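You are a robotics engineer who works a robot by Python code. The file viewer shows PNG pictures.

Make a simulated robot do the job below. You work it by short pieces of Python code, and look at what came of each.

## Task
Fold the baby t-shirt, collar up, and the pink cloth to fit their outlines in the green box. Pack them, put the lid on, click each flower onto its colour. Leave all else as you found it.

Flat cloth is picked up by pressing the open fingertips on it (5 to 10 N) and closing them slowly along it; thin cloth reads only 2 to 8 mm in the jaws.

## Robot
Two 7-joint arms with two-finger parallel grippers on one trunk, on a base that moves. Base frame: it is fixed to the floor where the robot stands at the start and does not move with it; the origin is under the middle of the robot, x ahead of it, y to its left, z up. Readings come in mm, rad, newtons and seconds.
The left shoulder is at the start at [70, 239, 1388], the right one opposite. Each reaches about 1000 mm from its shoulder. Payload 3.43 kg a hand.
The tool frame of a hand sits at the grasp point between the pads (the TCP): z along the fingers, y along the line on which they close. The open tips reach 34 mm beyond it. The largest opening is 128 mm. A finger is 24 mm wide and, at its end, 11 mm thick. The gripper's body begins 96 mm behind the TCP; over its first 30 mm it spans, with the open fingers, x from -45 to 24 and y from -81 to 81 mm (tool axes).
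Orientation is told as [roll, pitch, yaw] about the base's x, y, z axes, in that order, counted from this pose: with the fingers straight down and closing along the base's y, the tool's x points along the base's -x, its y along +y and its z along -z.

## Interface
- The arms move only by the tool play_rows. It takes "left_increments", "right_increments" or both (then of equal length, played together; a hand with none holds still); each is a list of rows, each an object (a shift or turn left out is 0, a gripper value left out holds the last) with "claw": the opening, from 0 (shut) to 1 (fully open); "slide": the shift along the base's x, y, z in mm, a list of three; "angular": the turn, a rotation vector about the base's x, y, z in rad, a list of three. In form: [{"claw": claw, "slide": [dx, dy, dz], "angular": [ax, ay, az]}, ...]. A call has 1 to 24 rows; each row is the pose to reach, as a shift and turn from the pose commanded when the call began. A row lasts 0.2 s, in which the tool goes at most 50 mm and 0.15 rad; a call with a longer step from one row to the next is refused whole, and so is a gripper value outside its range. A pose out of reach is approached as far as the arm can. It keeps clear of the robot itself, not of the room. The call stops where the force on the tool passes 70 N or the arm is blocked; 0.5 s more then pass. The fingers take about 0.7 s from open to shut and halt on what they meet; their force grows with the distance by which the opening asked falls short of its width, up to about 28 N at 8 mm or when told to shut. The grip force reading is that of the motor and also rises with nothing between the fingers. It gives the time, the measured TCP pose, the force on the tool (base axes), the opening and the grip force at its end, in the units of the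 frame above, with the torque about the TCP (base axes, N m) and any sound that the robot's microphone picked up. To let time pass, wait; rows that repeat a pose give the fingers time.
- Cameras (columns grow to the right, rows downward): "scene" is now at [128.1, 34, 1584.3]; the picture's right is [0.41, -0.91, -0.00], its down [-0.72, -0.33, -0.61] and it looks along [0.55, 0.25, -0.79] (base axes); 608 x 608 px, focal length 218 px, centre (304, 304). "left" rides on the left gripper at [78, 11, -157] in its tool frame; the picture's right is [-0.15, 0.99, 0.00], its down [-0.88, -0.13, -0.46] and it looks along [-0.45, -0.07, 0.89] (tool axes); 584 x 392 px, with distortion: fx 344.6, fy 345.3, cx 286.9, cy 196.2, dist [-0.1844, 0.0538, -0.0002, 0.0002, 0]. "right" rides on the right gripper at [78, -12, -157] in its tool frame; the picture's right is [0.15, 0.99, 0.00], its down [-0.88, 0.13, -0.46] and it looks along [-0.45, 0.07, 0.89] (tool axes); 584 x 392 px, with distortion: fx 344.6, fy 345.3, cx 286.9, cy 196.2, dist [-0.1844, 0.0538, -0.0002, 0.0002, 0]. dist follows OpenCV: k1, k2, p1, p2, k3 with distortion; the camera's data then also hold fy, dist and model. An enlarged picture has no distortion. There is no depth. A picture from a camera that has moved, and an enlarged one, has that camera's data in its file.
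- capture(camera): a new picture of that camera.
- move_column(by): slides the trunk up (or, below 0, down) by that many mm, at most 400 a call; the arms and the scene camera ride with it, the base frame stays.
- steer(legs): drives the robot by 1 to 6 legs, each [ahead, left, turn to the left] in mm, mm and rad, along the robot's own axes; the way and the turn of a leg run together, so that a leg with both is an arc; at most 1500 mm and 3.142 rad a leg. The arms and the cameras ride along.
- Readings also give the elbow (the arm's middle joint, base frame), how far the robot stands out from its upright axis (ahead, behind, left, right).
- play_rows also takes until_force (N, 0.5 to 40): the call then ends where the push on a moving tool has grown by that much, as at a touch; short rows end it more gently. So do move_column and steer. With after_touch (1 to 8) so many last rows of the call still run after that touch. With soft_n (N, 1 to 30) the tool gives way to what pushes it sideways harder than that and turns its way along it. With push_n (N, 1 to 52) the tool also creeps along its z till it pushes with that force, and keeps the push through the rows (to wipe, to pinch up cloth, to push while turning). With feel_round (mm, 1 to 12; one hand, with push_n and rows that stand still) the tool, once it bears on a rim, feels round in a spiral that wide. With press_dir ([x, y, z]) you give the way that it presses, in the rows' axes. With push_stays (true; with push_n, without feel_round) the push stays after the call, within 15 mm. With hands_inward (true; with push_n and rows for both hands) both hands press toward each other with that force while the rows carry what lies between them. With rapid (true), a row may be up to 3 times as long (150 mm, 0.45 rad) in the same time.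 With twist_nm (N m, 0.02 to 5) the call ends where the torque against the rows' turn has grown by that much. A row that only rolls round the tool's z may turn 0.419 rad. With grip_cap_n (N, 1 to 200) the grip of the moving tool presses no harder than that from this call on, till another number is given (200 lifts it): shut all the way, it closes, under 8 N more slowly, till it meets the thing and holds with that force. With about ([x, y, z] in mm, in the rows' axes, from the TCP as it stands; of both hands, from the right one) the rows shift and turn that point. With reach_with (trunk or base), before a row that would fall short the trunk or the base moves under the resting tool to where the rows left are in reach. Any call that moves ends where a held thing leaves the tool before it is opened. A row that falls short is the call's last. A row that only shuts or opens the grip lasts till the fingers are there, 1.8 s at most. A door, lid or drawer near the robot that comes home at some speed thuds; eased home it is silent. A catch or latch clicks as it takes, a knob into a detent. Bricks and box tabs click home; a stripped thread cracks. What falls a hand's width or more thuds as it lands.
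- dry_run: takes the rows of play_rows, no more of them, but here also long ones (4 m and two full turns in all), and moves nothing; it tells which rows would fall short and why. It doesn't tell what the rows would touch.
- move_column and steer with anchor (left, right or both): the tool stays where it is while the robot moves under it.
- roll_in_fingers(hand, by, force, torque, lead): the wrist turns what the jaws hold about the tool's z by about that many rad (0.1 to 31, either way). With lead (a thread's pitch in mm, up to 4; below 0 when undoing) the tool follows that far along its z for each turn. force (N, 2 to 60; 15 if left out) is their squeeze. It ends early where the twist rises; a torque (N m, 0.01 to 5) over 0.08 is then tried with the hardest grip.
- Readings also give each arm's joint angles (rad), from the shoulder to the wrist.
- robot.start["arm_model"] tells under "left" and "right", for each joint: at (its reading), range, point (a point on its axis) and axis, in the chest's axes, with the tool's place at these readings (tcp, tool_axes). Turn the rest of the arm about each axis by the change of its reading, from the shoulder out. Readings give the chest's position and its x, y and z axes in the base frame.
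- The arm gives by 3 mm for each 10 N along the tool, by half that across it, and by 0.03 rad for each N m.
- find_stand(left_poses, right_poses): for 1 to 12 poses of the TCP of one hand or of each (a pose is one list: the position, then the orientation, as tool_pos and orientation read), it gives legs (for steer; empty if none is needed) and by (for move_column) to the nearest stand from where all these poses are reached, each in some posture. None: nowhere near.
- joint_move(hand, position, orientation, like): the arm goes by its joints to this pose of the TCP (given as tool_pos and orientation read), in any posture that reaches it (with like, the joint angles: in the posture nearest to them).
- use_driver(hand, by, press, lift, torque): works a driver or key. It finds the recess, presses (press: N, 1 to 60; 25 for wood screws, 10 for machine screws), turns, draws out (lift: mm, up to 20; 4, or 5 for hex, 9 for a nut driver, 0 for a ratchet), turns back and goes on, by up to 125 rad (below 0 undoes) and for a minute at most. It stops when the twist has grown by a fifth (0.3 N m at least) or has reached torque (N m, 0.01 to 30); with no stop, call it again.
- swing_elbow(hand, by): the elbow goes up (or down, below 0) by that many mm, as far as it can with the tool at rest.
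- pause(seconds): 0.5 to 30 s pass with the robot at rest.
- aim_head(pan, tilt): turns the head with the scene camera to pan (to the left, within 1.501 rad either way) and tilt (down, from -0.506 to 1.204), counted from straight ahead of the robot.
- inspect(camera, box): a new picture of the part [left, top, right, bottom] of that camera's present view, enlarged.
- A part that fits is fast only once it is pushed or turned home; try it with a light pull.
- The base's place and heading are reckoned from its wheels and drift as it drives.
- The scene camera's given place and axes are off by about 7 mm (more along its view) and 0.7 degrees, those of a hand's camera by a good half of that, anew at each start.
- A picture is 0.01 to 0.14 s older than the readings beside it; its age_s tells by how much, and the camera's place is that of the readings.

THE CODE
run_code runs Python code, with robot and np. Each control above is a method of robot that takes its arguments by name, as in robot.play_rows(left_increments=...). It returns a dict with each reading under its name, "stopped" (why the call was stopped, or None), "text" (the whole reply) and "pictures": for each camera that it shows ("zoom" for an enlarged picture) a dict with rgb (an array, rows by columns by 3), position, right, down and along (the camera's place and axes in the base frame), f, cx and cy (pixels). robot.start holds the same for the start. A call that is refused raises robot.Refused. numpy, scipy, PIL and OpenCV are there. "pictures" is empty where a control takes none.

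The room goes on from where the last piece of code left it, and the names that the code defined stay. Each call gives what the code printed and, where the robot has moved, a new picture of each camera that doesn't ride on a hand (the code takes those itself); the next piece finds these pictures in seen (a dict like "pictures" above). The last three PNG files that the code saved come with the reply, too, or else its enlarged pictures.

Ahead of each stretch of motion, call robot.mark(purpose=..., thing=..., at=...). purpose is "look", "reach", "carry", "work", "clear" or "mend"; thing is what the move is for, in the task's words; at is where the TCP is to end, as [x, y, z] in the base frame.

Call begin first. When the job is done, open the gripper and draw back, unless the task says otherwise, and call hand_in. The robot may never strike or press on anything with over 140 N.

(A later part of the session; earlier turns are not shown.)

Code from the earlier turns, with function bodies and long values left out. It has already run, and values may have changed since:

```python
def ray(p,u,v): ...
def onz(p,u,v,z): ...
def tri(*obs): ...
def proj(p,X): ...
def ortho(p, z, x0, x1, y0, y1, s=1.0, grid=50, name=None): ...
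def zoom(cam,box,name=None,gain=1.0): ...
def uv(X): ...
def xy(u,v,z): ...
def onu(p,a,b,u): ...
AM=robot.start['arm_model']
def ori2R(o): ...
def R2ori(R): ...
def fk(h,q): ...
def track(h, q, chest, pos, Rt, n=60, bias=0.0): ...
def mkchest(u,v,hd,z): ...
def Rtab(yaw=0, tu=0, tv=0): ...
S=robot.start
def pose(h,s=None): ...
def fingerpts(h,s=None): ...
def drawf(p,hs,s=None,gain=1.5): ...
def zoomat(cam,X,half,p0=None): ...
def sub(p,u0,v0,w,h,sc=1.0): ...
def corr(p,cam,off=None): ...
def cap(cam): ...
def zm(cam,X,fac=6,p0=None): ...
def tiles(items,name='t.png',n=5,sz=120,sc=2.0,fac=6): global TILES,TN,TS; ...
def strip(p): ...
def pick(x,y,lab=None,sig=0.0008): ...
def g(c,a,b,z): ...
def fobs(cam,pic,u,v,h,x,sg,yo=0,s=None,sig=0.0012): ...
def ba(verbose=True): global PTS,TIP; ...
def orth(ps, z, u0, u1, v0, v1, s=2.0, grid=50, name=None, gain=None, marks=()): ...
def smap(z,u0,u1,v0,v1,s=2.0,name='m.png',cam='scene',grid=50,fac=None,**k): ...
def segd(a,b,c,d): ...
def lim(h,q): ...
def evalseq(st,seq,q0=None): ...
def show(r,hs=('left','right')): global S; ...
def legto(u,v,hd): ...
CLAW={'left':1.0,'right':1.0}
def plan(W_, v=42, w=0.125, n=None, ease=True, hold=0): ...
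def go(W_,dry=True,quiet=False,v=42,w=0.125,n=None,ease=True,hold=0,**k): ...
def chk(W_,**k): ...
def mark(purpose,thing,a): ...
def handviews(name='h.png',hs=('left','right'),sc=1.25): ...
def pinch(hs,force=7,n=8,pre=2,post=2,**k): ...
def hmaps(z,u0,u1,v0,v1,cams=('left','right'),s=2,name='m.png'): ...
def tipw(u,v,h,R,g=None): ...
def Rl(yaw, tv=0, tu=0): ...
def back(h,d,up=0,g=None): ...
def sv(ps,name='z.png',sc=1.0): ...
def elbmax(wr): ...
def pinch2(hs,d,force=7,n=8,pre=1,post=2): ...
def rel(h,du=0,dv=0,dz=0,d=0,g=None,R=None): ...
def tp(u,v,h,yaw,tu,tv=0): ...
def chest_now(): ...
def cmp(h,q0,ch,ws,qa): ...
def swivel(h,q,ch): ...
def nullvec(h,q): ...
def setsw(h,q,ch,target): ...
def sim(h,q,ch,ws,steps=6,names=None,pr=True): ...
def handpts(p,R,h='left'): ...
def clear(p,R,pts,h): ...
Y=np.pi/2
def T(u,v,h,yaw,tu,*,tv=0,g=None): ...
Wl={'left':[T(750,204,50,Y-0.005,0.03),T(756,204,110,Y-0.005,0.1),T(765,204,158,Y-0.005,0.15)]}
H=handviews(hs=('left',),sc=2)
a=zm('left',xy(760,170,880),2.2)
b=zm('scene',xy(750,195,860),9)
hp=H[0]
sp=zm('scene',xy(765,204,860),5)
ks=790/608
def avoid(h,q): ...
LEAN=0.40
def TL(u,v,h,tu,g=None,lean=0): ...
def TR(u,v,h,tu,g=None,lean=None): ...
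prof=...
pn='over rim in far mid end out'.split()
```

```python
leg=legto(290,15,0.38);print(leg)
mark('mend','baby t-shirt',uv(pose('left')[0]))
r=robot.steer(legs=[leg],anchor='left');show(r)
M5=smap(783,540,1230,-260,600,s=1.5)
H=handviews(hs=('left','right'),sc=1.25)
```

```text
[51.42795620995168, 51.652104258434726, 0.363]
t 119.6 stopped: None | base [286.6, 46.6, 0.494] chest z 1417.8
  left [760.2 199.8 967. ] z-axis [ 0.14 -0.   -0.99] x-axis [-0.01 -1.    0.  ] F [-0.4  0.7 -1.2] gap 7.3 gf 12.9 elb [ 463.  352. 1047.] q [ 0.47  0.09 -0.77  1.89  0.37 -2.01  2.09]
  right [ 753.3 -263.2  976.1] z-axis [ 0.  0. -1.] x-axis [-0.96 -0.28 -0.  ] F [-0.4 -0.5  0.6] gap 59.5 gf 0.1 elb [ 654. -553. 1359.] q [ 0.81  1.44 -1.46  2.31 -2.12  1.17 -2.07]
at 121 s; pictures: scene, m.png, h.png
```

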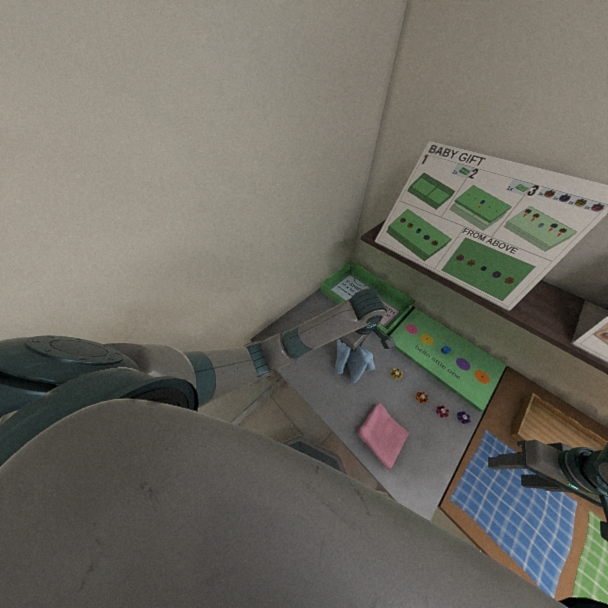

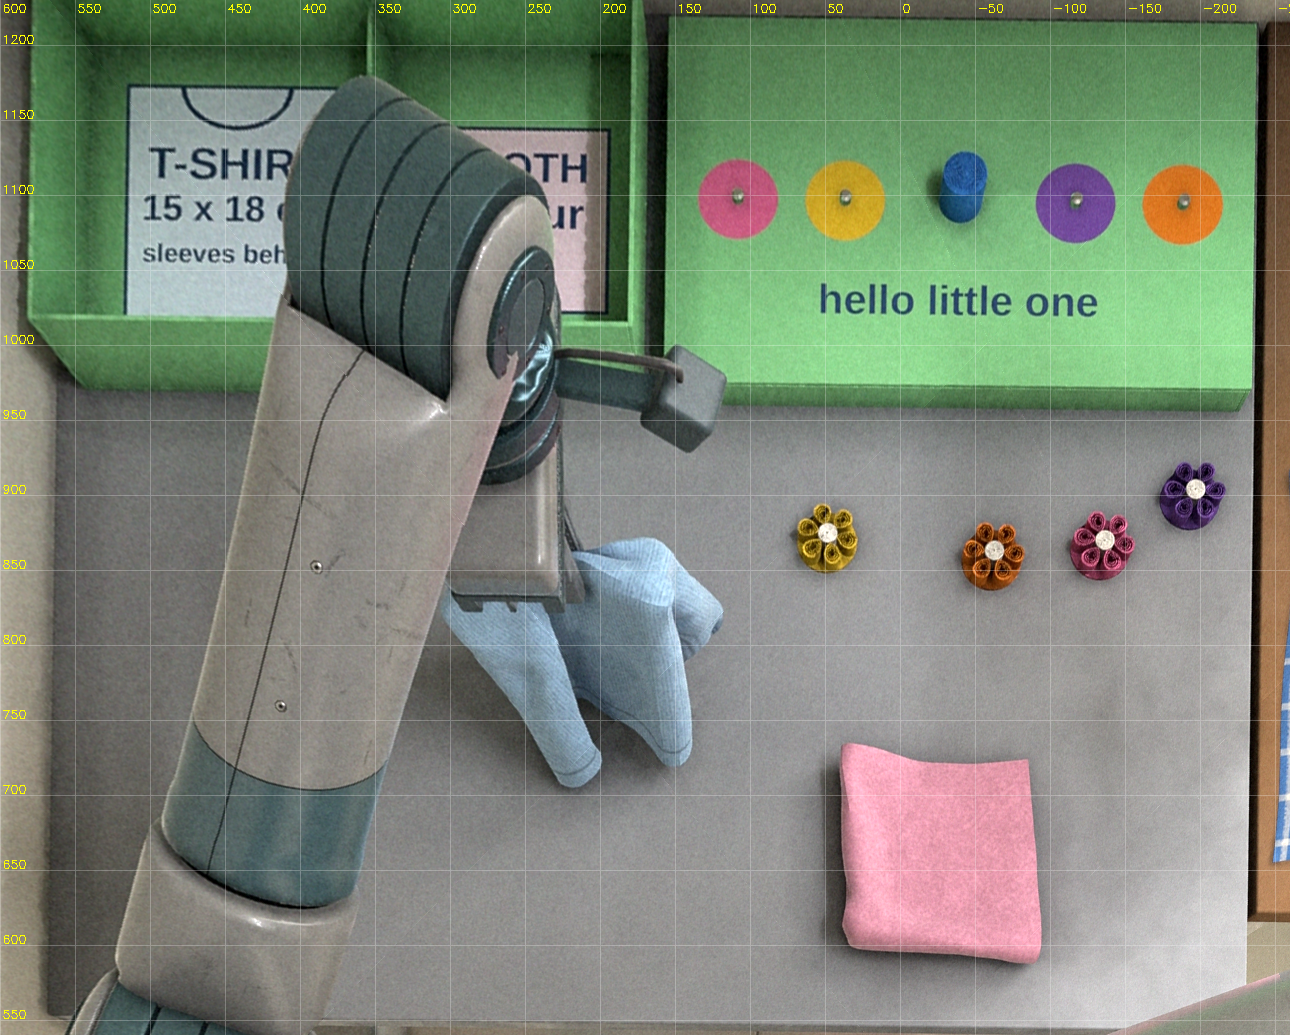

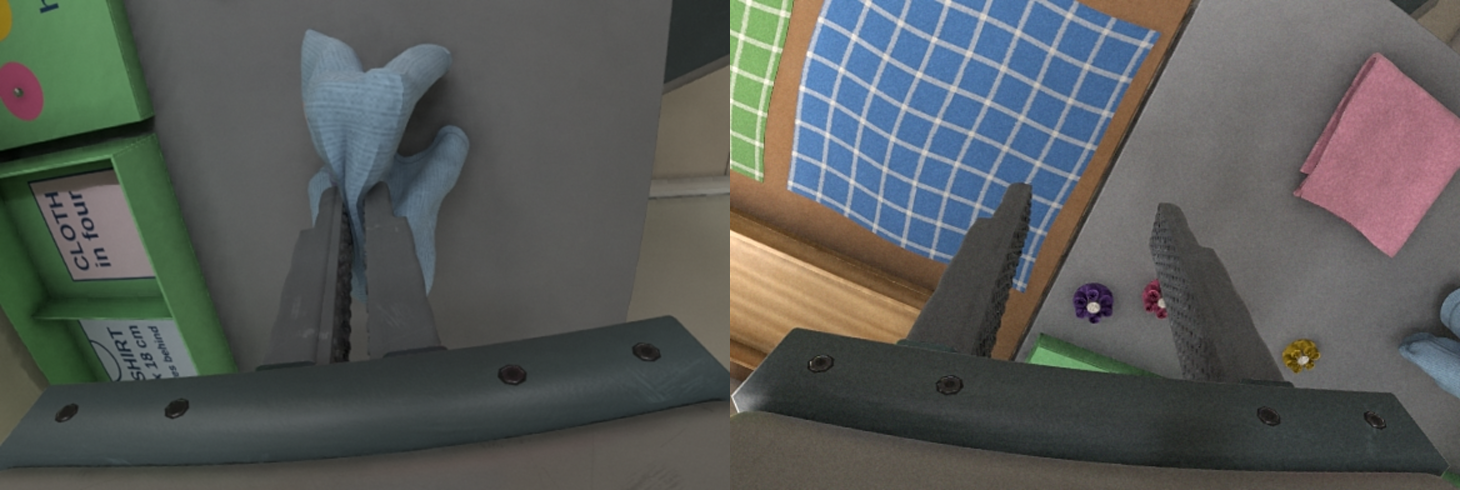

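```python
Wl={'left':[T(690,203,153,Y,0.25,tv=0.15),T(698,203,136,Y,0.2,tv=0.15),T(740,203,120,Y,0.12,tv=0.15),T(785,203,88,Y,0.05,tv=0.12),T(825,203,52,Y,-0.02,tv=0.08),T(850,203,27,Y,-0.08,tv=0.03),T(862,203,19,Y,-0.1)]}
sim('left',S['left_joint angles'],chest_now(),Wl['left'])
chk(Wl,v=22)
mark('mend','baby t-shirt',Wl['left'][-1][0])
r=go(Wl,v=22)
H=handviews(hs=('left',),sc=2)
hmaps(795,650,960,70,340,cams=('left','scene'),name='m2.png',s=2.5);
```

```text
0       e0/0.00 (6, 0.0) sw 0.74 elb [ 450.  425. 1068.] maxv 425 wr [ 624.  163. 1192.] shelf 202 wall 93 [ 0.55  0.28 -1.15  2.14  0.37 -2.01  2.5 ]
1       e0/0.00 (6, 0.11) sw 0.93 elb [ 486.  452. 1105.] maxv 453 wr [ 645.  163. 1178.] shelf 262 wall 66 [ 0.7   0.31 -1.31  2.06  0.53 -1.9   2.65]
2       e0/0.00 (6, 0.16) sw 0.94 elb [ 514.  435. 1115.] maxv 450 wr [ 708.  163. 1165.] shelf 209 wall 83 [ 0.75  0.25 -1.28  1.85  0.62 -1.85  2.55]
3       e0/0.00 (6, 0.27) sw 0.95 elb [ 536.  413. 1122.] maxv 432 wr [ 772.  171. 1136.] shelf 163 wall 105 [ 0.78  0.18 -1.26  1.6   0.68 -1.74  2.43]
4       e0/0.00 (6, 0.39) sw 0.95 elb [ 560.  382. 1131.] maxv 409 wr [ 830.  181. 1101.] shelf 115 wall 136 [ 0.81  0.1  -1.24  1.3   0.74 -1.62  2.28]
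5       e0/0.00 (2, 0.42) sw 0.94 elb [ 580.  353. 1140.] maxv 378 wr [ 872.  195. 1076.] shelf 81 wall 165 [ 0.84  0.02 -1.21  1.04  0.8  -1.53  2.14]
6       e0/0.00 (2, 0.38) sw 0.93 elb [ 590.  339. 1147.] maxv 351 wr [ 889.  203. 1068.] shelf 69 wall 179 [ 0.85 -0.02 -1.19  0.92  0.83 -1.49  2.06]
16 rows every row is in reach
16 rows
t 124.4 stopped: None | base [286.6, 46.5, 0.494] chest z 1418.2
  left [865.  203.4 832.8] z-axis [-0.1  -0.   -0.99] x-axis [-0. -1.  0.] F [-1.   0.5  0.8] gap 7.3 gf 12.9 elb [ 576.  329. 1127.] q [ 0.78 -0.05 -1.02  0.95  0.67 -1.57  2.  ]
  > left joints allow a turn about the tool's z of: [5.236, -1.222]
at 124 s; pictures: scene, h.png, m2.png
```

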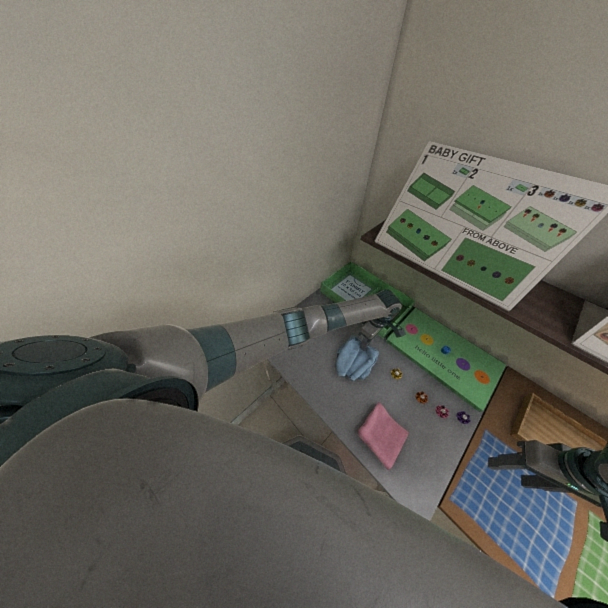

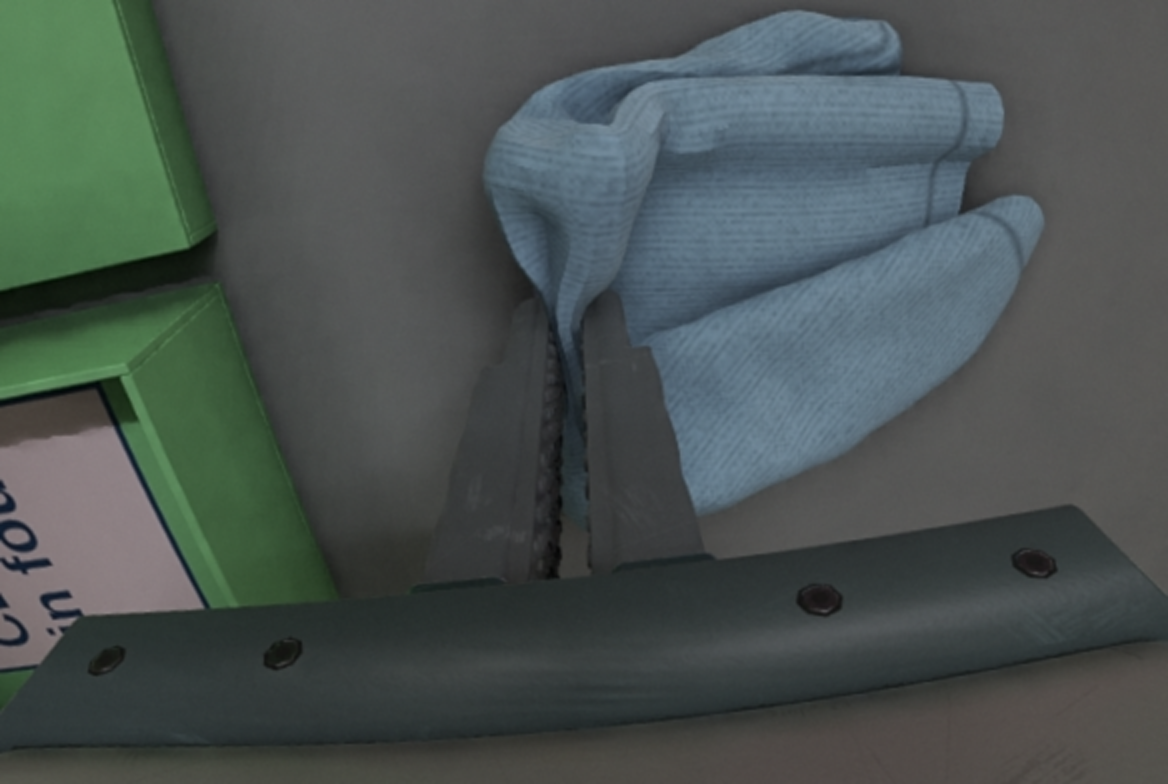

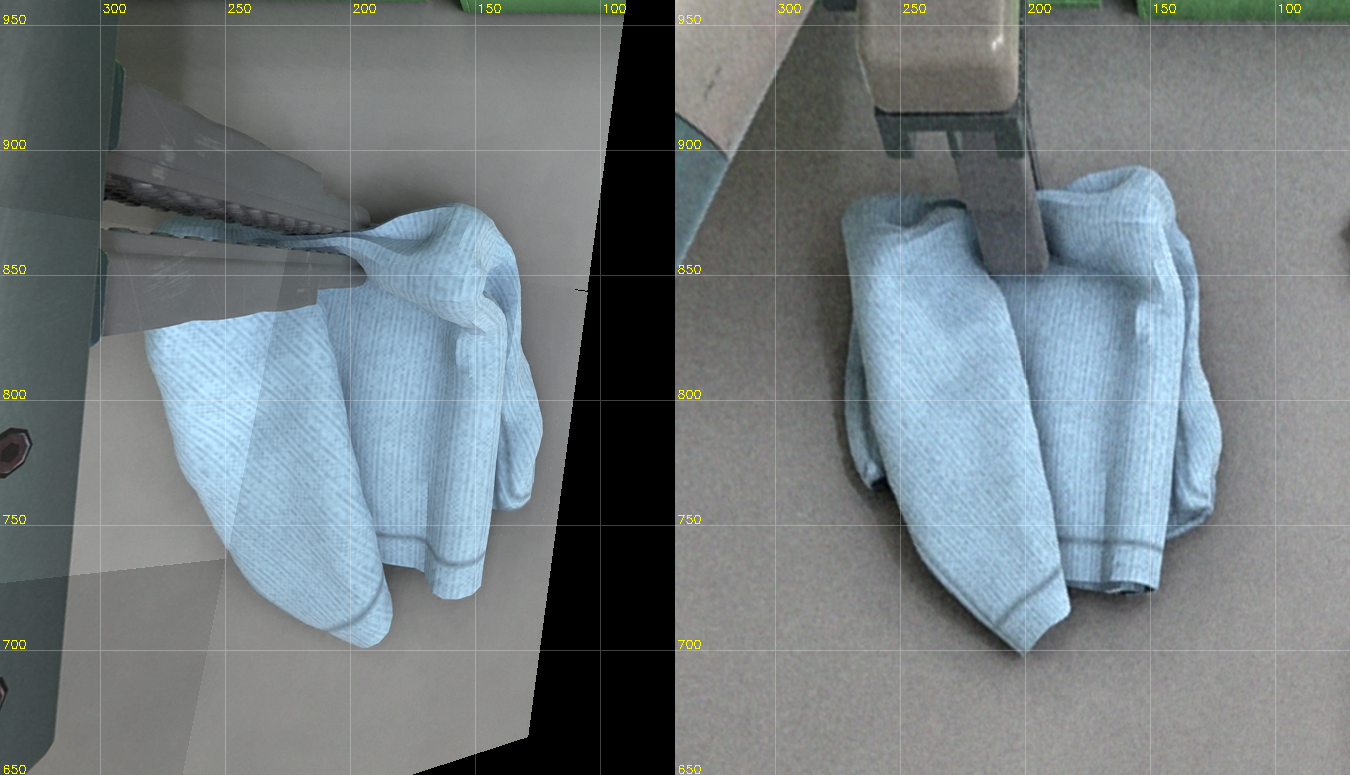

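```python
ch=chest_now();q0=np.array(S['right_joint angles'])
pre=tipw(858,70,95,Rtab(Y,0,0.6))
for sw in (0.8,1.2,1.5):
    qq=track('right',[0.8,0.4,-1.1,1.5,0.6,-1.2,-0.5],ch,xy(*pre[0]),pre[1])[0];qr=setsw('right',qq,ch,sw);print(sw,qr)
    for t in np.linspace(0,1,9):
        p,R,pts,_=fk('right',q0+(qr-q0)*t);print('  ',uv(ch[1]@p+ch[0]).round(),uv((ch[1]@R)[:,2]),'elb',uv(ch[1]@pts[3]+ch[0]).round(),'wr',uv(ch[1]@pts[5]+ch[0]).round())
print('same branch')
sim('right',q0,ch,[pre,tipw(858,155,25,Rtab(Y,0,0.55))]+[TR(u_,v_-48,h_,t) for u_,v_,h_,t in prof]);
a=zm('left',xy(858,160,815),2.5);b=zm('scene',xy(840,200,810),9)
sv([a,b],'z.png',1.0)
```

```text
0.8 [ 0.28  0.55 -0.51  1.78  0.99 -1.26 -0.68]
   [ 750. -264.  978.] [ 0.01  0.01 -1.  ] elb [ 656. -557. 1358.] wr [ 749. -265. 1214.]
   [ 728. -129.  995.] [-0.19  0.44 -0.88] elb [ 678. -535. 1323.] wr [ 773. -233. 1202.]
   [ 746.  -14. 1055.] [-0.2   0.8  -0.57] elb [ 694. -510. 1286.] wr [ 793. -201. 1191.]
   [ 811.   58. 1122.] [ 0.    0.97 -0.24] elb [ 703. -484. 1247.] wr [ 810. -171. 1179.]
   [ 902.   79. 1153.] [ 0.33  0.94 -0.06] elb [ 704. -457. 1208.] wr [ 825. -144. 1168.]
   [ 980.   64. 1123.] [ 0.61  0.78 -0.14] elb [ 698. -428. 1169.] wr [ 837. -120. 1155.]
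   [1005.   42. 1041.] [ 0.67  0.61 -0.42] elb [ 684. -399. 1132.] wr [ 847. -102. 1140.]
   [959.  36. 952.] [ 0.44  0.53 -0.72] elb [ 665. -369. 1098.] wr [ 854.  -90. 1122.]
   [858.  51. 903.] [-0.    0.56 -0.83] elb [ 640. -339. 1067.] wr [ 858.  -82. 1098.]
1.2 [ 0.51  0.76 -0.94  1.78  1.11 -0.96 -0.49]
   [ 750. -264.  978.] [ 0.01  0.01 -1.  ] elb [ 656. -557. 1358.] wr [ 749. -265. 1214.]
   [ 717. -153.  988.] [-0.22  0.38 -0.9 ] elb [ 674. -540. 1332.] wr [ 770. -244. 1199.]
   [ 724.  -52. 1034.] [-0.27  0.72 -0.64] elb [ 690. -521. 1305.] wr [ 789. -221. 1185.]
   [ 776.   20. 1084.] [-0.12  0.92 -0.37] elb [ 701. -501. 1277.] wr [ 805. -197. 1171.]
   [ 855.   55. 1107.] [ 0.15  0.97 -0.21] elb [ 710. -479. 1249.] wr [ 820. -173. 1157.]
   [ 928.   58. 1084.] [ 0.41  0.88 -0.25] elb [ 714. -456. 1221.] wr [ 832. -149. 1143.]
   [ 962.   48. 1021.] [ 0.5   0.74 -0.45] elb [ 715. -432. 1193.] wr [ 843. -126. 1129.]
   [936.  42. 948.] [ 0.36  0.62 -0.7 ] elb [ 712. -408. 1166.] wr [ 851. -104. 1114.]
   [858.  51. 903.] [-0.    0.56 -0.83] elb [ 706. -382. 1140.] wr [ 858.  -82. 1098.]
1.5 [ 0.78  0.85 -1.36  1.78  1.18 -0.73 -0.35]
   [ 750. -264.  978.] [ 0.01  0.01 -1.  ] elb [ 656. -557. 1358.] wr [ 749. -265. 1214.]
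   [ 708. -167.  984.] [-0.25  0.34 -0.91] elb [ 674. -542. 1337.] wr [ 768. -248. 1197.]
   [ 706.  -75. 1021.] [-0.34  0.65 -0.68] elb [ 690. -524. 1316.] wr [ 785. -229. 1181.]
   [ 746.   -3. 1062.] [-0.23  0.87 -0.44] elb [ 705. -505. 1295.] wr [ 801. -208. 1166.]
   [ 814.   40. 1081.] [-0.01  0.95 -0.3 ] elb [ 719. -485. 1275.] wr [ 816. -186. 1151.]
   [ 883.   56. 1062.] [ 0.23  0.92 -0.31] elb [ 731. -462. 1256.] wr [ 829. -162. 1136.]
   [ 922.   55. 1011.] [ 0.35  0.81 -0.47] elb [ 741. -439. 1238.] wr [ 840. -136. 1123.]
   [913.  50. 948.] [ 0.27  0.68 -0.69] elb [ 750. -414. 1220.] wr [ 850. -110. 1110.]
   [858.  51. 903.] [-0.    0.56 -0.83] elb [ 757. -387. 1203.] wr [ 858.  -82. 1098.]
same branch
0       e0/0.00 (7, 0.0) sw 2.11 elb [ 839. -327. 1331.] maxv -327 wr [ 858.  -83. 1098.] shelf 88 wall 549 [ 1.37  0.75 -2.24  1.78 -2.08  0.25 -3.  ]
1       e0/0.00 (7, 0.15) sw 2.12 elb [ 849. -215. 1284.] maxv -215 wr [ 858.   14. 1035.] shelf 87 wall 458 [ 1.28  0.47 -2.25  1.53 -2.12  0.23 -2.85]
2       e0/0.00 (5, 0.09) sw 1.69 elb [ 848. -120. 1296.] maxv -120 wr [ 740.  177. 1175.] shelf 95 wall 310 [ 1.3   0.27 -1.92  1.8  -2.77  1.24 -2.56]
3       e0/0.00 (5, 0.04) sw 2.02 elb [ 806.   20. 1330.] maxv 20 wr [ 776.  293. 1132.] shelf 69 wall 194 [ 1.41 -0.09 -2.2   1.29 -2.82  1.1  -2.41]
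4       e0/0.00 (5, 0.04) sw 2.31 elb [ 774.   54. 1297.] maxv 58 wr [ 858.  293. 1073.] shelf 34 wall 194 [ 1.34 -0.2  -2.46  0.85 -2.82  0.81 -2.28]
5       e124/0.21 (4, 0.0) sw -0.86 elb [ 663.   88. 1176.] maxv 88 wr [ 875.  295. 1012.] shelf 27 wall 194 [ 0.97 -0.38 -2.54  0.03 -2.22  0.17 -2.92]
6       e9/0.15 (3, 0.0) sw 2.38 elb [ 714.   75. 1216.] maxv 75 wr [ 915.  286. 1046.] shelf 40 wall 194 [ 1.11 -0.31 -2.57  0.23 -1.77  0.29 -3.  ]
7       e18/0.82 (7, 0.0) sw 1.74 elb [ 710.   69. 1205.] maxv 75 wr [ 915.  278. 1035.] shelf 61 wall 194 [ 1.04 -0.27 -1.95  0.2  -1.55  0.46 -3.  ]
8       e0/0.09 (7, 0.0) sw 2.37 elb [ 782.   54. 1318.] maxv 70 wr [ 898.  293. 1109.] shelf 43 wall 194 [ 1.39 -0.2  -2.48  0.79 -1.57  0.38 -3.  ]
at 124 s; pictures: z.png
```

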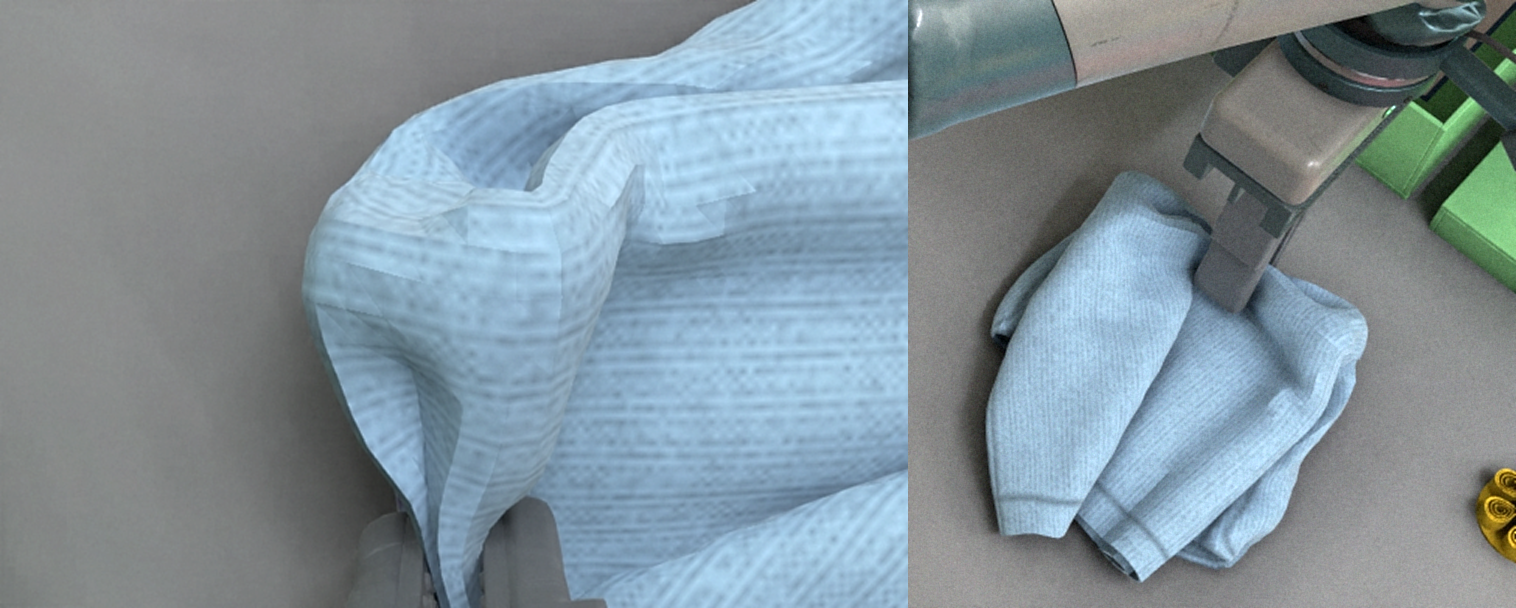

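```python
pre=((790,-130,925),Rtab(Y,0,0.6),None)
for sw in (1.1,1.4):
    qq=track('right',[0.8,0.4,-1.1,1.5,0.6,-1.2,-0.5],ch,xy(*pre[0]),pre[1])[0];qr=setsw('right',qq,ch,sw);print(sw,qr)
    for t in np.linspace(0,1,9):
        p,R,pts,_=fk('right',q0+(qr-q0)*t);hp=handpts(ch[1]@p+ch[0],ch[1]@R,'right');print('  ',uv(ch[1]@p+ch[0]).round(),uv((ch[1]@R)[:,2]),'elb',uv(ch[1]@pts[3]+ch[0]).round(),'max u,v',hp.max(0)[:2].round())
    sim('right',qr,ch,[tipw(858,155,25,Rtab(Y,0,0.5)),TR(860,155,150,0.3)]+[TR(u_,v_-48,h_,t) for u_,v_,h_,t in prof[:2]]);
k=608/a['rgb'].shape[0]
for nm_,(x1,y1),(x2,y2) in [('apexFar',(318,225),(1366,318)),('apexNear',(550,225),(1322,358)),('tubeTop',(700,150),(1285,405))]:
    X,e=tri((a,x1/k,y1/k),(b,x2-908,y2));print(nm_,uv(X),e)
```

```text
1.1 [-0.18  0.8  -0.11  2.03  1.2  -1.24 -0.86]
   [ 750. -264.  978.] [ 0.01  0.01 -1.  ] elb [ 656. -557. 1358.] max u,v [ 815. -174.]
   [ 713. -137. 1002.] [-0.21  0.45 -0.87] elb [ 668. -543. 1329.] max u,v [ 798. -107.]
   [ 722.  -33. 1068.] [-0.22  0.8  -0.56] elb [ 673. -530. 1296.] max u,v [840. -60.]
   [ 784.   22. 1136.] [ 0.    0.97 -0.23] elb [ 669. -518. 1262.] max u,v [874. -61.]
   [ 873.   20. 1161.] [ 0.35  0.93 -0.09] elb [ 657. -508. 1227.] max u,v [918. -40.]
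   [ 943.  -23. 1123.] [ 0.62  0.76 -0.2 ] elb [ 637. -499. 1194.] max u,v [933. -35.]
   [ 954.  -77. 1041.] [ 0.66  0.57 -0.49] elb [ 609. -492. 1163.] max u,v [942. -65.]
   [ 894. -114.  959.] [ 0.41  0.5  -0.76] elb [ 574. -486. 1137.] max u,v [ 930. -108.]
   [ 790. -130.  925.] [-0.    0.56 -0.83] elb [ 532. -482. 1117.] max u,v [ 871. -147.]
0       e0/0.00 (2, 0.69) sw 0.54 elb [ 632. -226. 1035.] maxv -226 wr [ 858.   26. 1042.] shelf 108 wall 451 [ 0.34  0.29 -0.54  1.53  0.74 -1.3  -0.72]
1       e0/0.00 (6, 0.46) sw 0.54 elb [ 645. -231. 1042.] maxv -231 wr [ 786.   50. 1168.] shelf 109 wall 437 [ 0.37  0.31 -0.63  1.95  0.43 -1.55 -0.5 ]
2       e0/0.00 (2, 0.51) sw 0.49 elb [ 658. -127. 1052.] maxv -127 wr [ 740.  177. 1175.] shelf 112 wall 310 [ 0.5   0.11 -0.84  1.8  -0.04 -1.43 -0.45]
3       e0/0.00 (2, 0.31) sw 0.53 elb [ 676.  -28. 1096.] maxv -28 wr [ 776.  293. 1132.] shelf 69 wall 194 [ 0.66 -0.09 -0.94  1.29 -0.35 -1.09 -0.34]
1.4 [-0.09  1.02 -0.37  2.03  1.27 -0.98 -0.76]
   [ 750. -264.  978.] [ 0.01  0.01 -1.  ] elb [ 656. -557. 1358.] max u,v [ 815. -174.]
   [ 704. -159.  996.] [-0.24  0.4  -0.89] elb [ 663. -549. 1337.] max u,v [ 795. -122.]
   [ 704.  -68. 1049.] [-0.28  0.74 -0.62] elb [ 666. -541. 1315.] max u,v [830. -82.]
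   [ 754.  -13. 1104.] [-0.09  0.93 -0.34] elb [ 663. -535. 1291.] max u,v [857. -83.]
   [ 833.   -4. 1125.] [ 0.21  0.96 -0.21] elb [ 656. -529. 1267.] max u,v [895. -71.]
   [ 900.  -33. 1096.] [ 0.48  0.83 -0.28] elb [ 644. -525. 1243.] max u,v [915. -62.]
   [ 919.  -77. 1029.] [ 0.54  0.67 -0.51] elb [ 627. -522. 1220.] max u,v [933. -78.]
   [ 877. -114.  959.] [ 0.36  0.56 -0.74] elb [ 605. -521. 1199.] max u,v [ 918. -113.]
   [ 790. -130.  925.] [-0.    0.56 -0.83] elb [ 579. -520. 1181.] max u,v [ 871. -147.]
0       e0/0.00 (2, 0.78) sw 0.73 elb [ 664. -251. 1056.] maxv -251 wr [ 858.   26. 1042.] shelf 108 wall 451 [ 0.41  0.38 -0.72  1.53  0.82 -1.19 -0.61]
1       e0/0.00 (6, 0.53) sw 0.72 elb [ 682. -256. 1068.] maxv -256 wr [ 786.   50. 1168.] shelf 109 wall 437 [ 0.46  0.41 -0.78  1.95  0.49 -1.48 -0.35]
2       e0/0.00 (2, 0.58) sw 0.65 elb [ 693. -142. 1073.] maxv -142 wr [ 740.  177. 1175.] shelf 112 wall 310 [ 0.59  0.18 -0.97  1.8   0.02 -1.43 -0.31]
3       e0/0.00 (2, 0.36) sw 0.69 elb [ 702.  -37. 1112.] maxv -37 wr [ 776.  293. 1132.] shelf 69 wall 194 [ 0.73 -0.04 -1.07  1.29 -0.28 -1.12 -0.23]
apexFar [873.73 144.99 825.89] [1.5, 1.5]
apexNear [844.98 148.73 824.82] [0.6, 0.6]
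tubeTop [822.02 146.24 812.95] [2.8, 2.8]
at 124 s; pictures: none, as the robot has not moved
```

```python
pre=((765,-130,925),Rtab(Y,0,0.6),None)
qq=track('right',[0.8,0.4,-1.1,1.5,0.6,-1.2,-0.5],ch,xy(*pre[0]),pre[1])[0];qr=setsw('right',qq,ch,1.5);print(qr)
mark('mend','baby t-shirt',pre[0])
try:
    r=robot.joint_move(hand='right',position=xy(*pre[0]).tolist(),orientation=R2ori(pre[1]).tolist(),like=qr.tolist());show(r)
except robot.Refused as e: print('refused',e)
H=handviews()
```

```text
[-0.13  1.08 -0.43  2.09  1.23 -0.9  -0.69]
t 130.2 stopped: None | base [286.6, 46.5, 0.494] chest z 1418.3
  left [865.5 203.6 832.7] z-axis [-0.1 -0.  -1. ] x-axis [-0. -1.  0.] F [-0.7  0.4  1. ] gap 7.3 gf 12.4 elb [ 576.  329. 1127.] q [ 0.78 -0.05 -1.02  0.95  0.67 -1.57  2.  ]
  right [ 764.9 -129.2  925.8] z-axis [-0.    0.57 -0.82] x-axis [-0.   -0.82 -0.57] F [-1.1 -1.3 -0.3] gap 59.5 gf 0.0 elb [ 579. -534. 1209.] q [-0.12  1.1  -0.45  2.1   1.24 -0.87 -0.69]
at 130 s; pictures: scene, h.png
```

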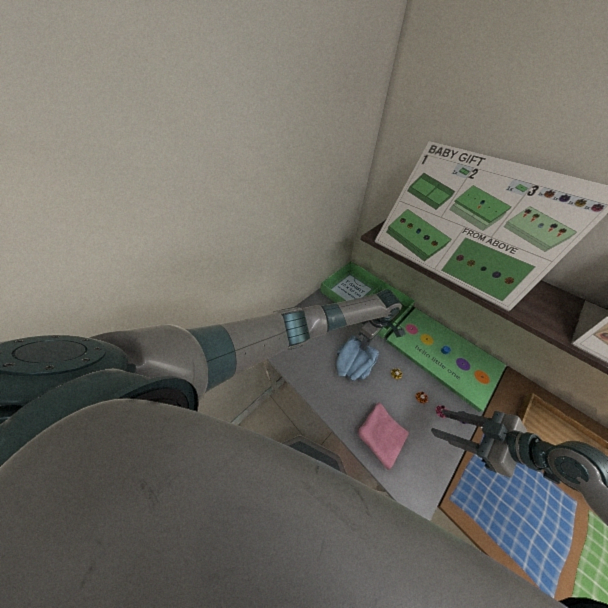

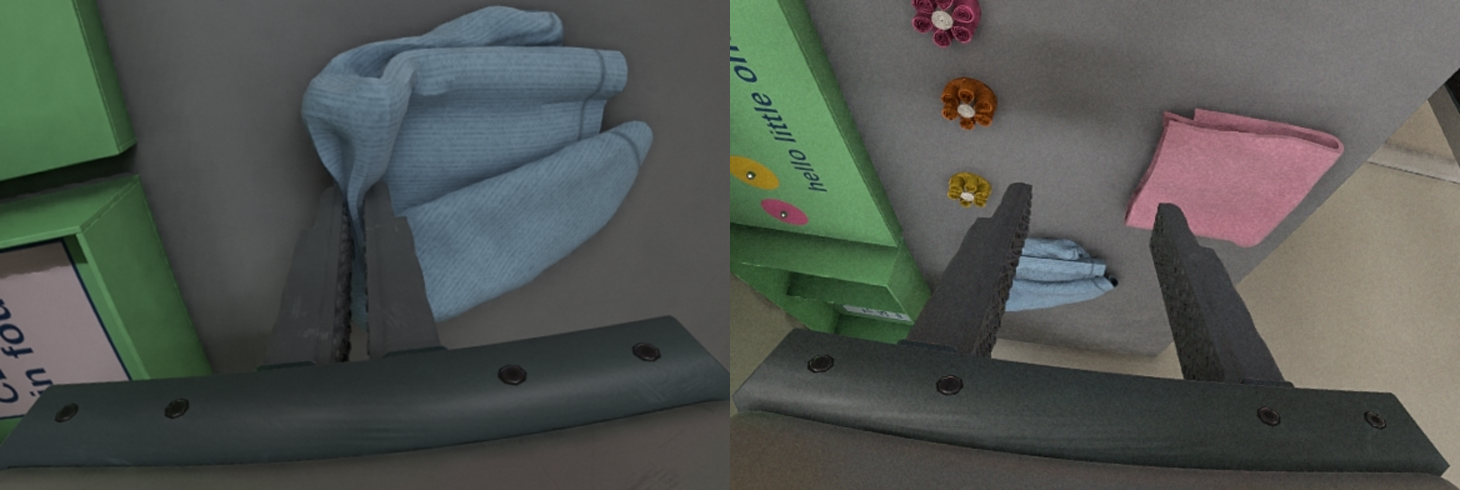

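```python
def cloud(h,gap=10):
    g=lambda a,b,n:np.linspace(a,b,n)
    def box(x,y,z): return np.array(np.meshgrid(x,y,z)).reshape(3,-1).T
    P_=[box(g(-45,24,6),g(-81,81,12),g(-152,-96,5)),box(g(58,102,4),g(-20,20,4)+(11 if h=='left' else -12),g(-185,-138,4)),box(g(40,95,5),[0],g(-200,-170,3)),
        box([-12,12],[-gap/2-11,-gap/2,gap/2,gap/2+11],g(-96,34,10))]
    a=g(0,2*np.pi,16);P_+=[np.c_[45*np.cos(a),45*np.sin(a),np.full(16,z)] for z in(-155,-180)]+[np.c_[r_*np.cos(a),r_*np.sin(a),np.full(16,z)] for z,r_ in((-200,52),(-236,65),(-270,52))]
    return np.vstack(P_)
from scipy.spatial import cKDTree
def hdist(L,R_,skipf=True):
    A=cloud('left');B=cloud('right')
    if skipf:A=A[A[:,2]<-60];B=B[B[:,2]<-60]
    A=xy(*L[0])+A@L[1].T;B=xy(*R_[0])+B@R_[1].T
    return round(float(cKDTree(A).query(B)[0].min()))
Lw=T(862,205,22,Y,-0.05,tv=-0.3,g=18);Rg=T(860,165,21,Y,-0.03,tv=0.55,g=62)
print(hdist(Lw,Rg),hdist(T(862,253,21,Y,0,tv=0),Rg),hdist(T(862,253,21,Y,0,tv=0),T(860,165,21,Y,0,tv=0.45)))
Rpre=(uv(xy(*Rg[0])-50*Rg[1][:,2]),Rg[1],62)
Wb={'left':[T(862,203.5,20,Y,-0.1,g=18),T(862,204,21,Y,-0.08,tv=-0.15,g=18),Lw],'right':[((790,-70,920),Rtab(Y,0,0.6),62),((840,50,905),Rtab(Y,0,0.57),62),Rpre]}
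sim('left',S['left_joint angles'],chest_now(),Wb['left']);sim('right',S['right_joint angles'],chest_now(),Wb['right']+[Rg])
chk({'left':Wb['left']+[Lw],'right':Wb['right']+[Rg]})
mark('mend','baby t-shirt',Rpre[0])
r=go(Wb,v=32)
H=handviews()
sv([zm('right',xy(860,160,815),2.5),zm('scene',xy(840,200,810),8)],'z.png')
```

```text
52 33 18
0       e0/0.00 (2, 0.35) sw 0.73 elb [ 579.  323. 1130.] maxv 325 wr [ 889.  204. 1069.] shelf 68 wall 195 [ 0.79 -0.06 -1.02  0.92  0.67 -1.56  1.99]
1       e0/0.00 (2, 0.4) sw 0.70 elb [ 565.  344. 1121.] maxv 344 wr [ 883.  244. 1067.] shelf 69 wall 174 [ 0.76 -0.   -0.94  0.96  0.76 -1.51  1.92]
2       e0/0.00 (2, 0.45) sw 0.66 elb [ 550.  362. 1113.] maxv 362 wr [ 875.  285. 1060.] shelf 76 wall 156 [ 0.73  0.05 -0.86  0.99  0.86 -1.46  1.83]
0       e0/0.00 (4, 0.47) sw 1.27 elb [ 603. -483. 1150.] maxv -483 wr [ 790. -203. 1115.] shelf 146 wall 670 [ 0.06  0.93 -0.53  2.04  1.14 -1.02 -0.62]
1       e0/0.00 (4, 0.67) sw 0.94 elb [ 657. -362. 1089.] maxv -362 wr [ 840.  -77. 1104.] shelf 105 wall 547 [ 0.33  0.64 -0.66  1.84  0.99 -1.19 -0.55]
2       e0/0.00 (6, 0.81) sw 0.81 elb [ 679. -283. 1073.] maxv -283 wr [ 868.   -2. 1074.] shelf 85 wall 474 [ 0.44  0.47 -0.73  1.62  0.94 -1.2  -0.58]
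3       e0/0.00 (2, 0.79) sw 0.77 elb [ 673. -251. 1061.] maxv -251 wr [ 867.   24. 1031.] shelf 88 wall 448 [ 0.44  0.39 -0.76  1.47  0.91 -1.12 -0.63]
9 rows every row is in reach
10 rows
t 132.8 stopped: None | base [286.6, 46.5, 0.494] chest z 1418.1
  left [863.8 214.5 834.7] z-axis [-0.05 -0.29 -0.95] x-axis [ 0.01 -0.96  0.29] F [-1.6  0.3  0.3] gap 16.4 gf 0.2 elb [ 547.  369. 1111.] q [ 0.72  0.06 -0.89  1.02  0.87 -1.46  1.86]
  right [862.2 120.5 872.1] z-axis [-0.02  0.52 -0.85] x-axis [-0.02 -0.85 -0.52] F [-1.9 -1.4 -0.3] gap 62.3 gf 0.0 elb [ 679. -286. 1075.] q [ 0.43  0.48 -0.74  1.64  0.94 -1.19 -0.56]
  > left joints allow a turn about the tool's z of: [4.887, -1.396]
  > right joints allow a turn about the tool's z of: [3.491, -2.793]
at 133 s; pictures: scene, h.png, z.png
```

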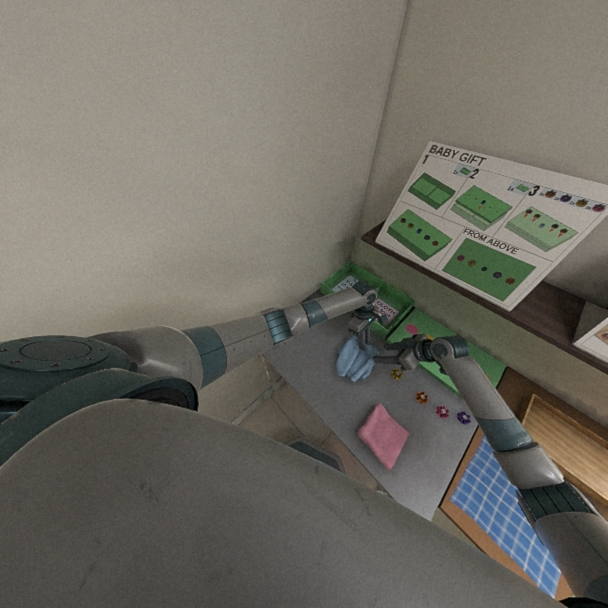

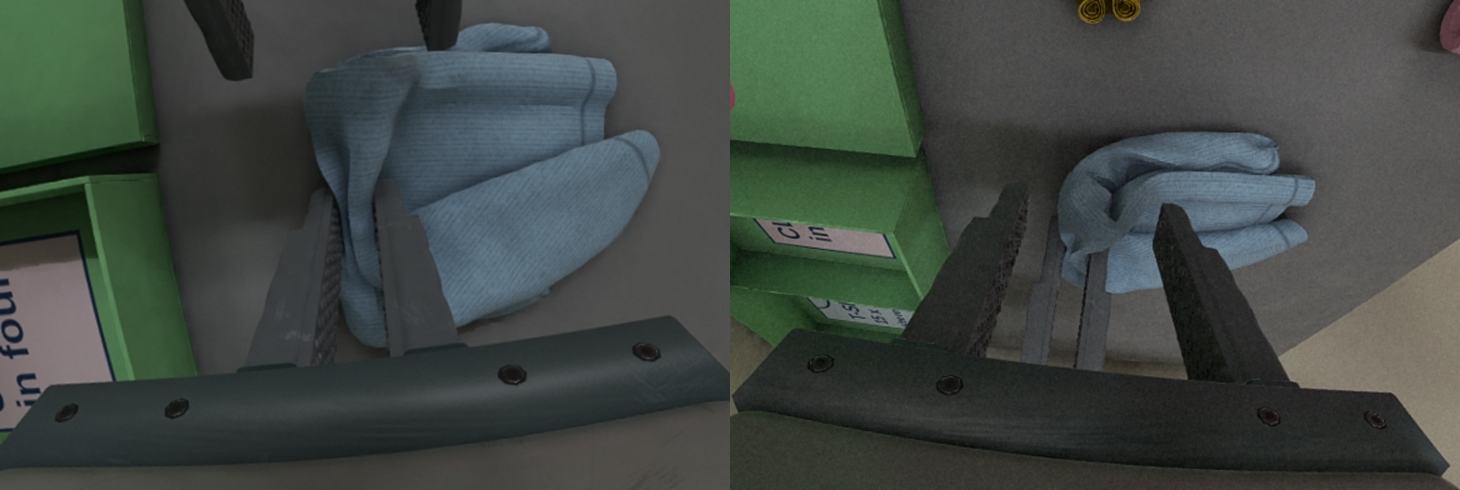

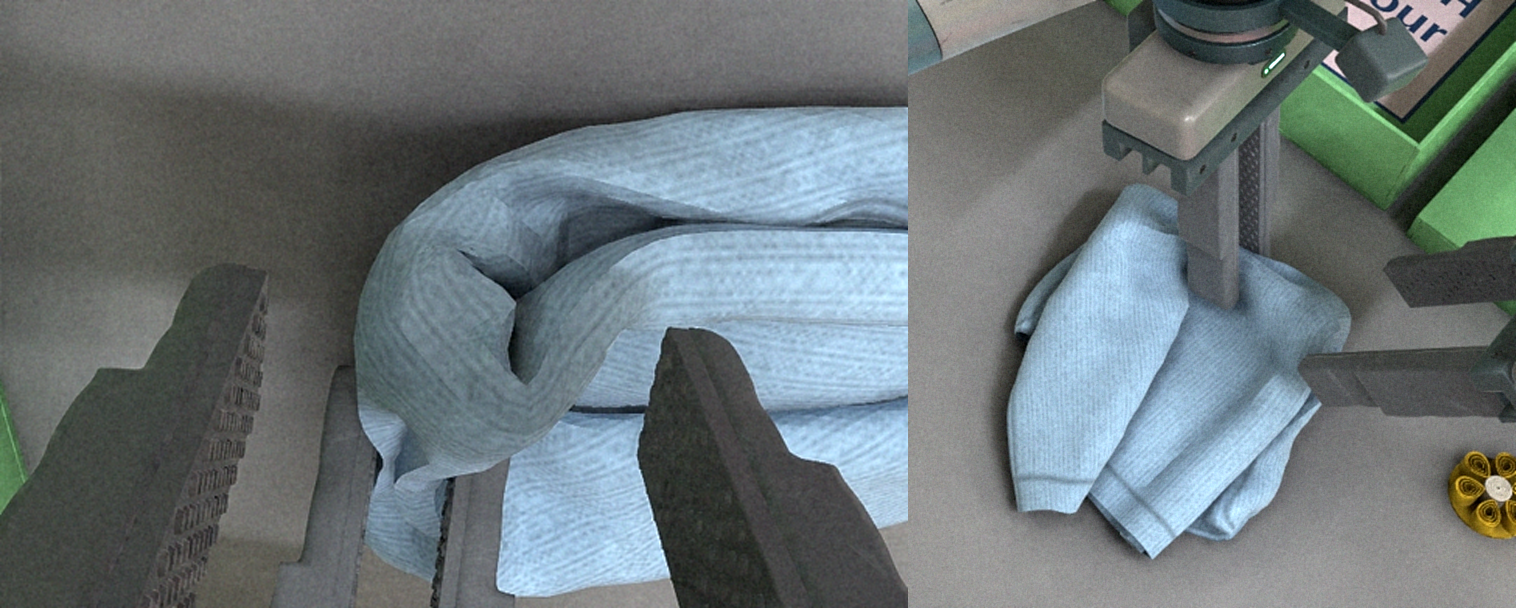

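```python
Rg=T(860,165,21,Y,-0.03,tv=0.55,g=48)
mark('mend','baby t-shirt',Rg[0])
r=go({'right':[(uv(xy(*Rg[0])-30*Rg[1][:,2]),Rg[1],50),Rg]},v=14)
sv([zm('right',xy(860,160,815),2.5)],'z0.png')
def shut(h,n=3,**k):
    c=CLAW[h];r=robot.play_rows(**{h+'_increments':[{'claw':float(c*(1-(i+1)/n))} for i in range(n)]+[{'claw':0.0}]},**k);CLAW[h]=0.0;show(r,(h,));return r
r=shut('right')
H=handviews()
sv([zm('right',xy(860,160,815),2.5),zm('scene',xy(840,200,810),8)],'z.png')
```

```text
5 rows
t 134.6 stopped: None | base [286.6, 46.5, 0.494] chest z 1418.1
  right [860.8 147.6 830.3] z-axis [-0.03  0.52 -0.85] x-axis [-0.02 -0.85 -0.52] F [-1.6 -1.2  0.7] gap 47.2 gf 0.3 elb [ 673. -255. 1064.] q [ 0.44  0.41 -0.77  1.5   0.92 -1.11 -0.61]
  > right joints allow a turn about the tool's z of: [3.316, -2.618]
t 141.6 stopped: None | base [286.6, 46.5, 0.494] chest z 1418.1
  right [861.  147.7 830.2] z-axis [-0.03  0.52 -0.85] x-axis [-0.02 -0.85 -0.52] F [-1.5 -0.6  0.7] gap 9.4 gf 27.9 elb [ 674. -254. 1064.] q [ 0.44  0.41 -0.77  1.5   0.91 -1.11 -0.61]
  > right joints allow a turn about the tool's z of: [3.316, -2.618]
at 142 s; pictures: scene, z0.png, h.png, z.png
```

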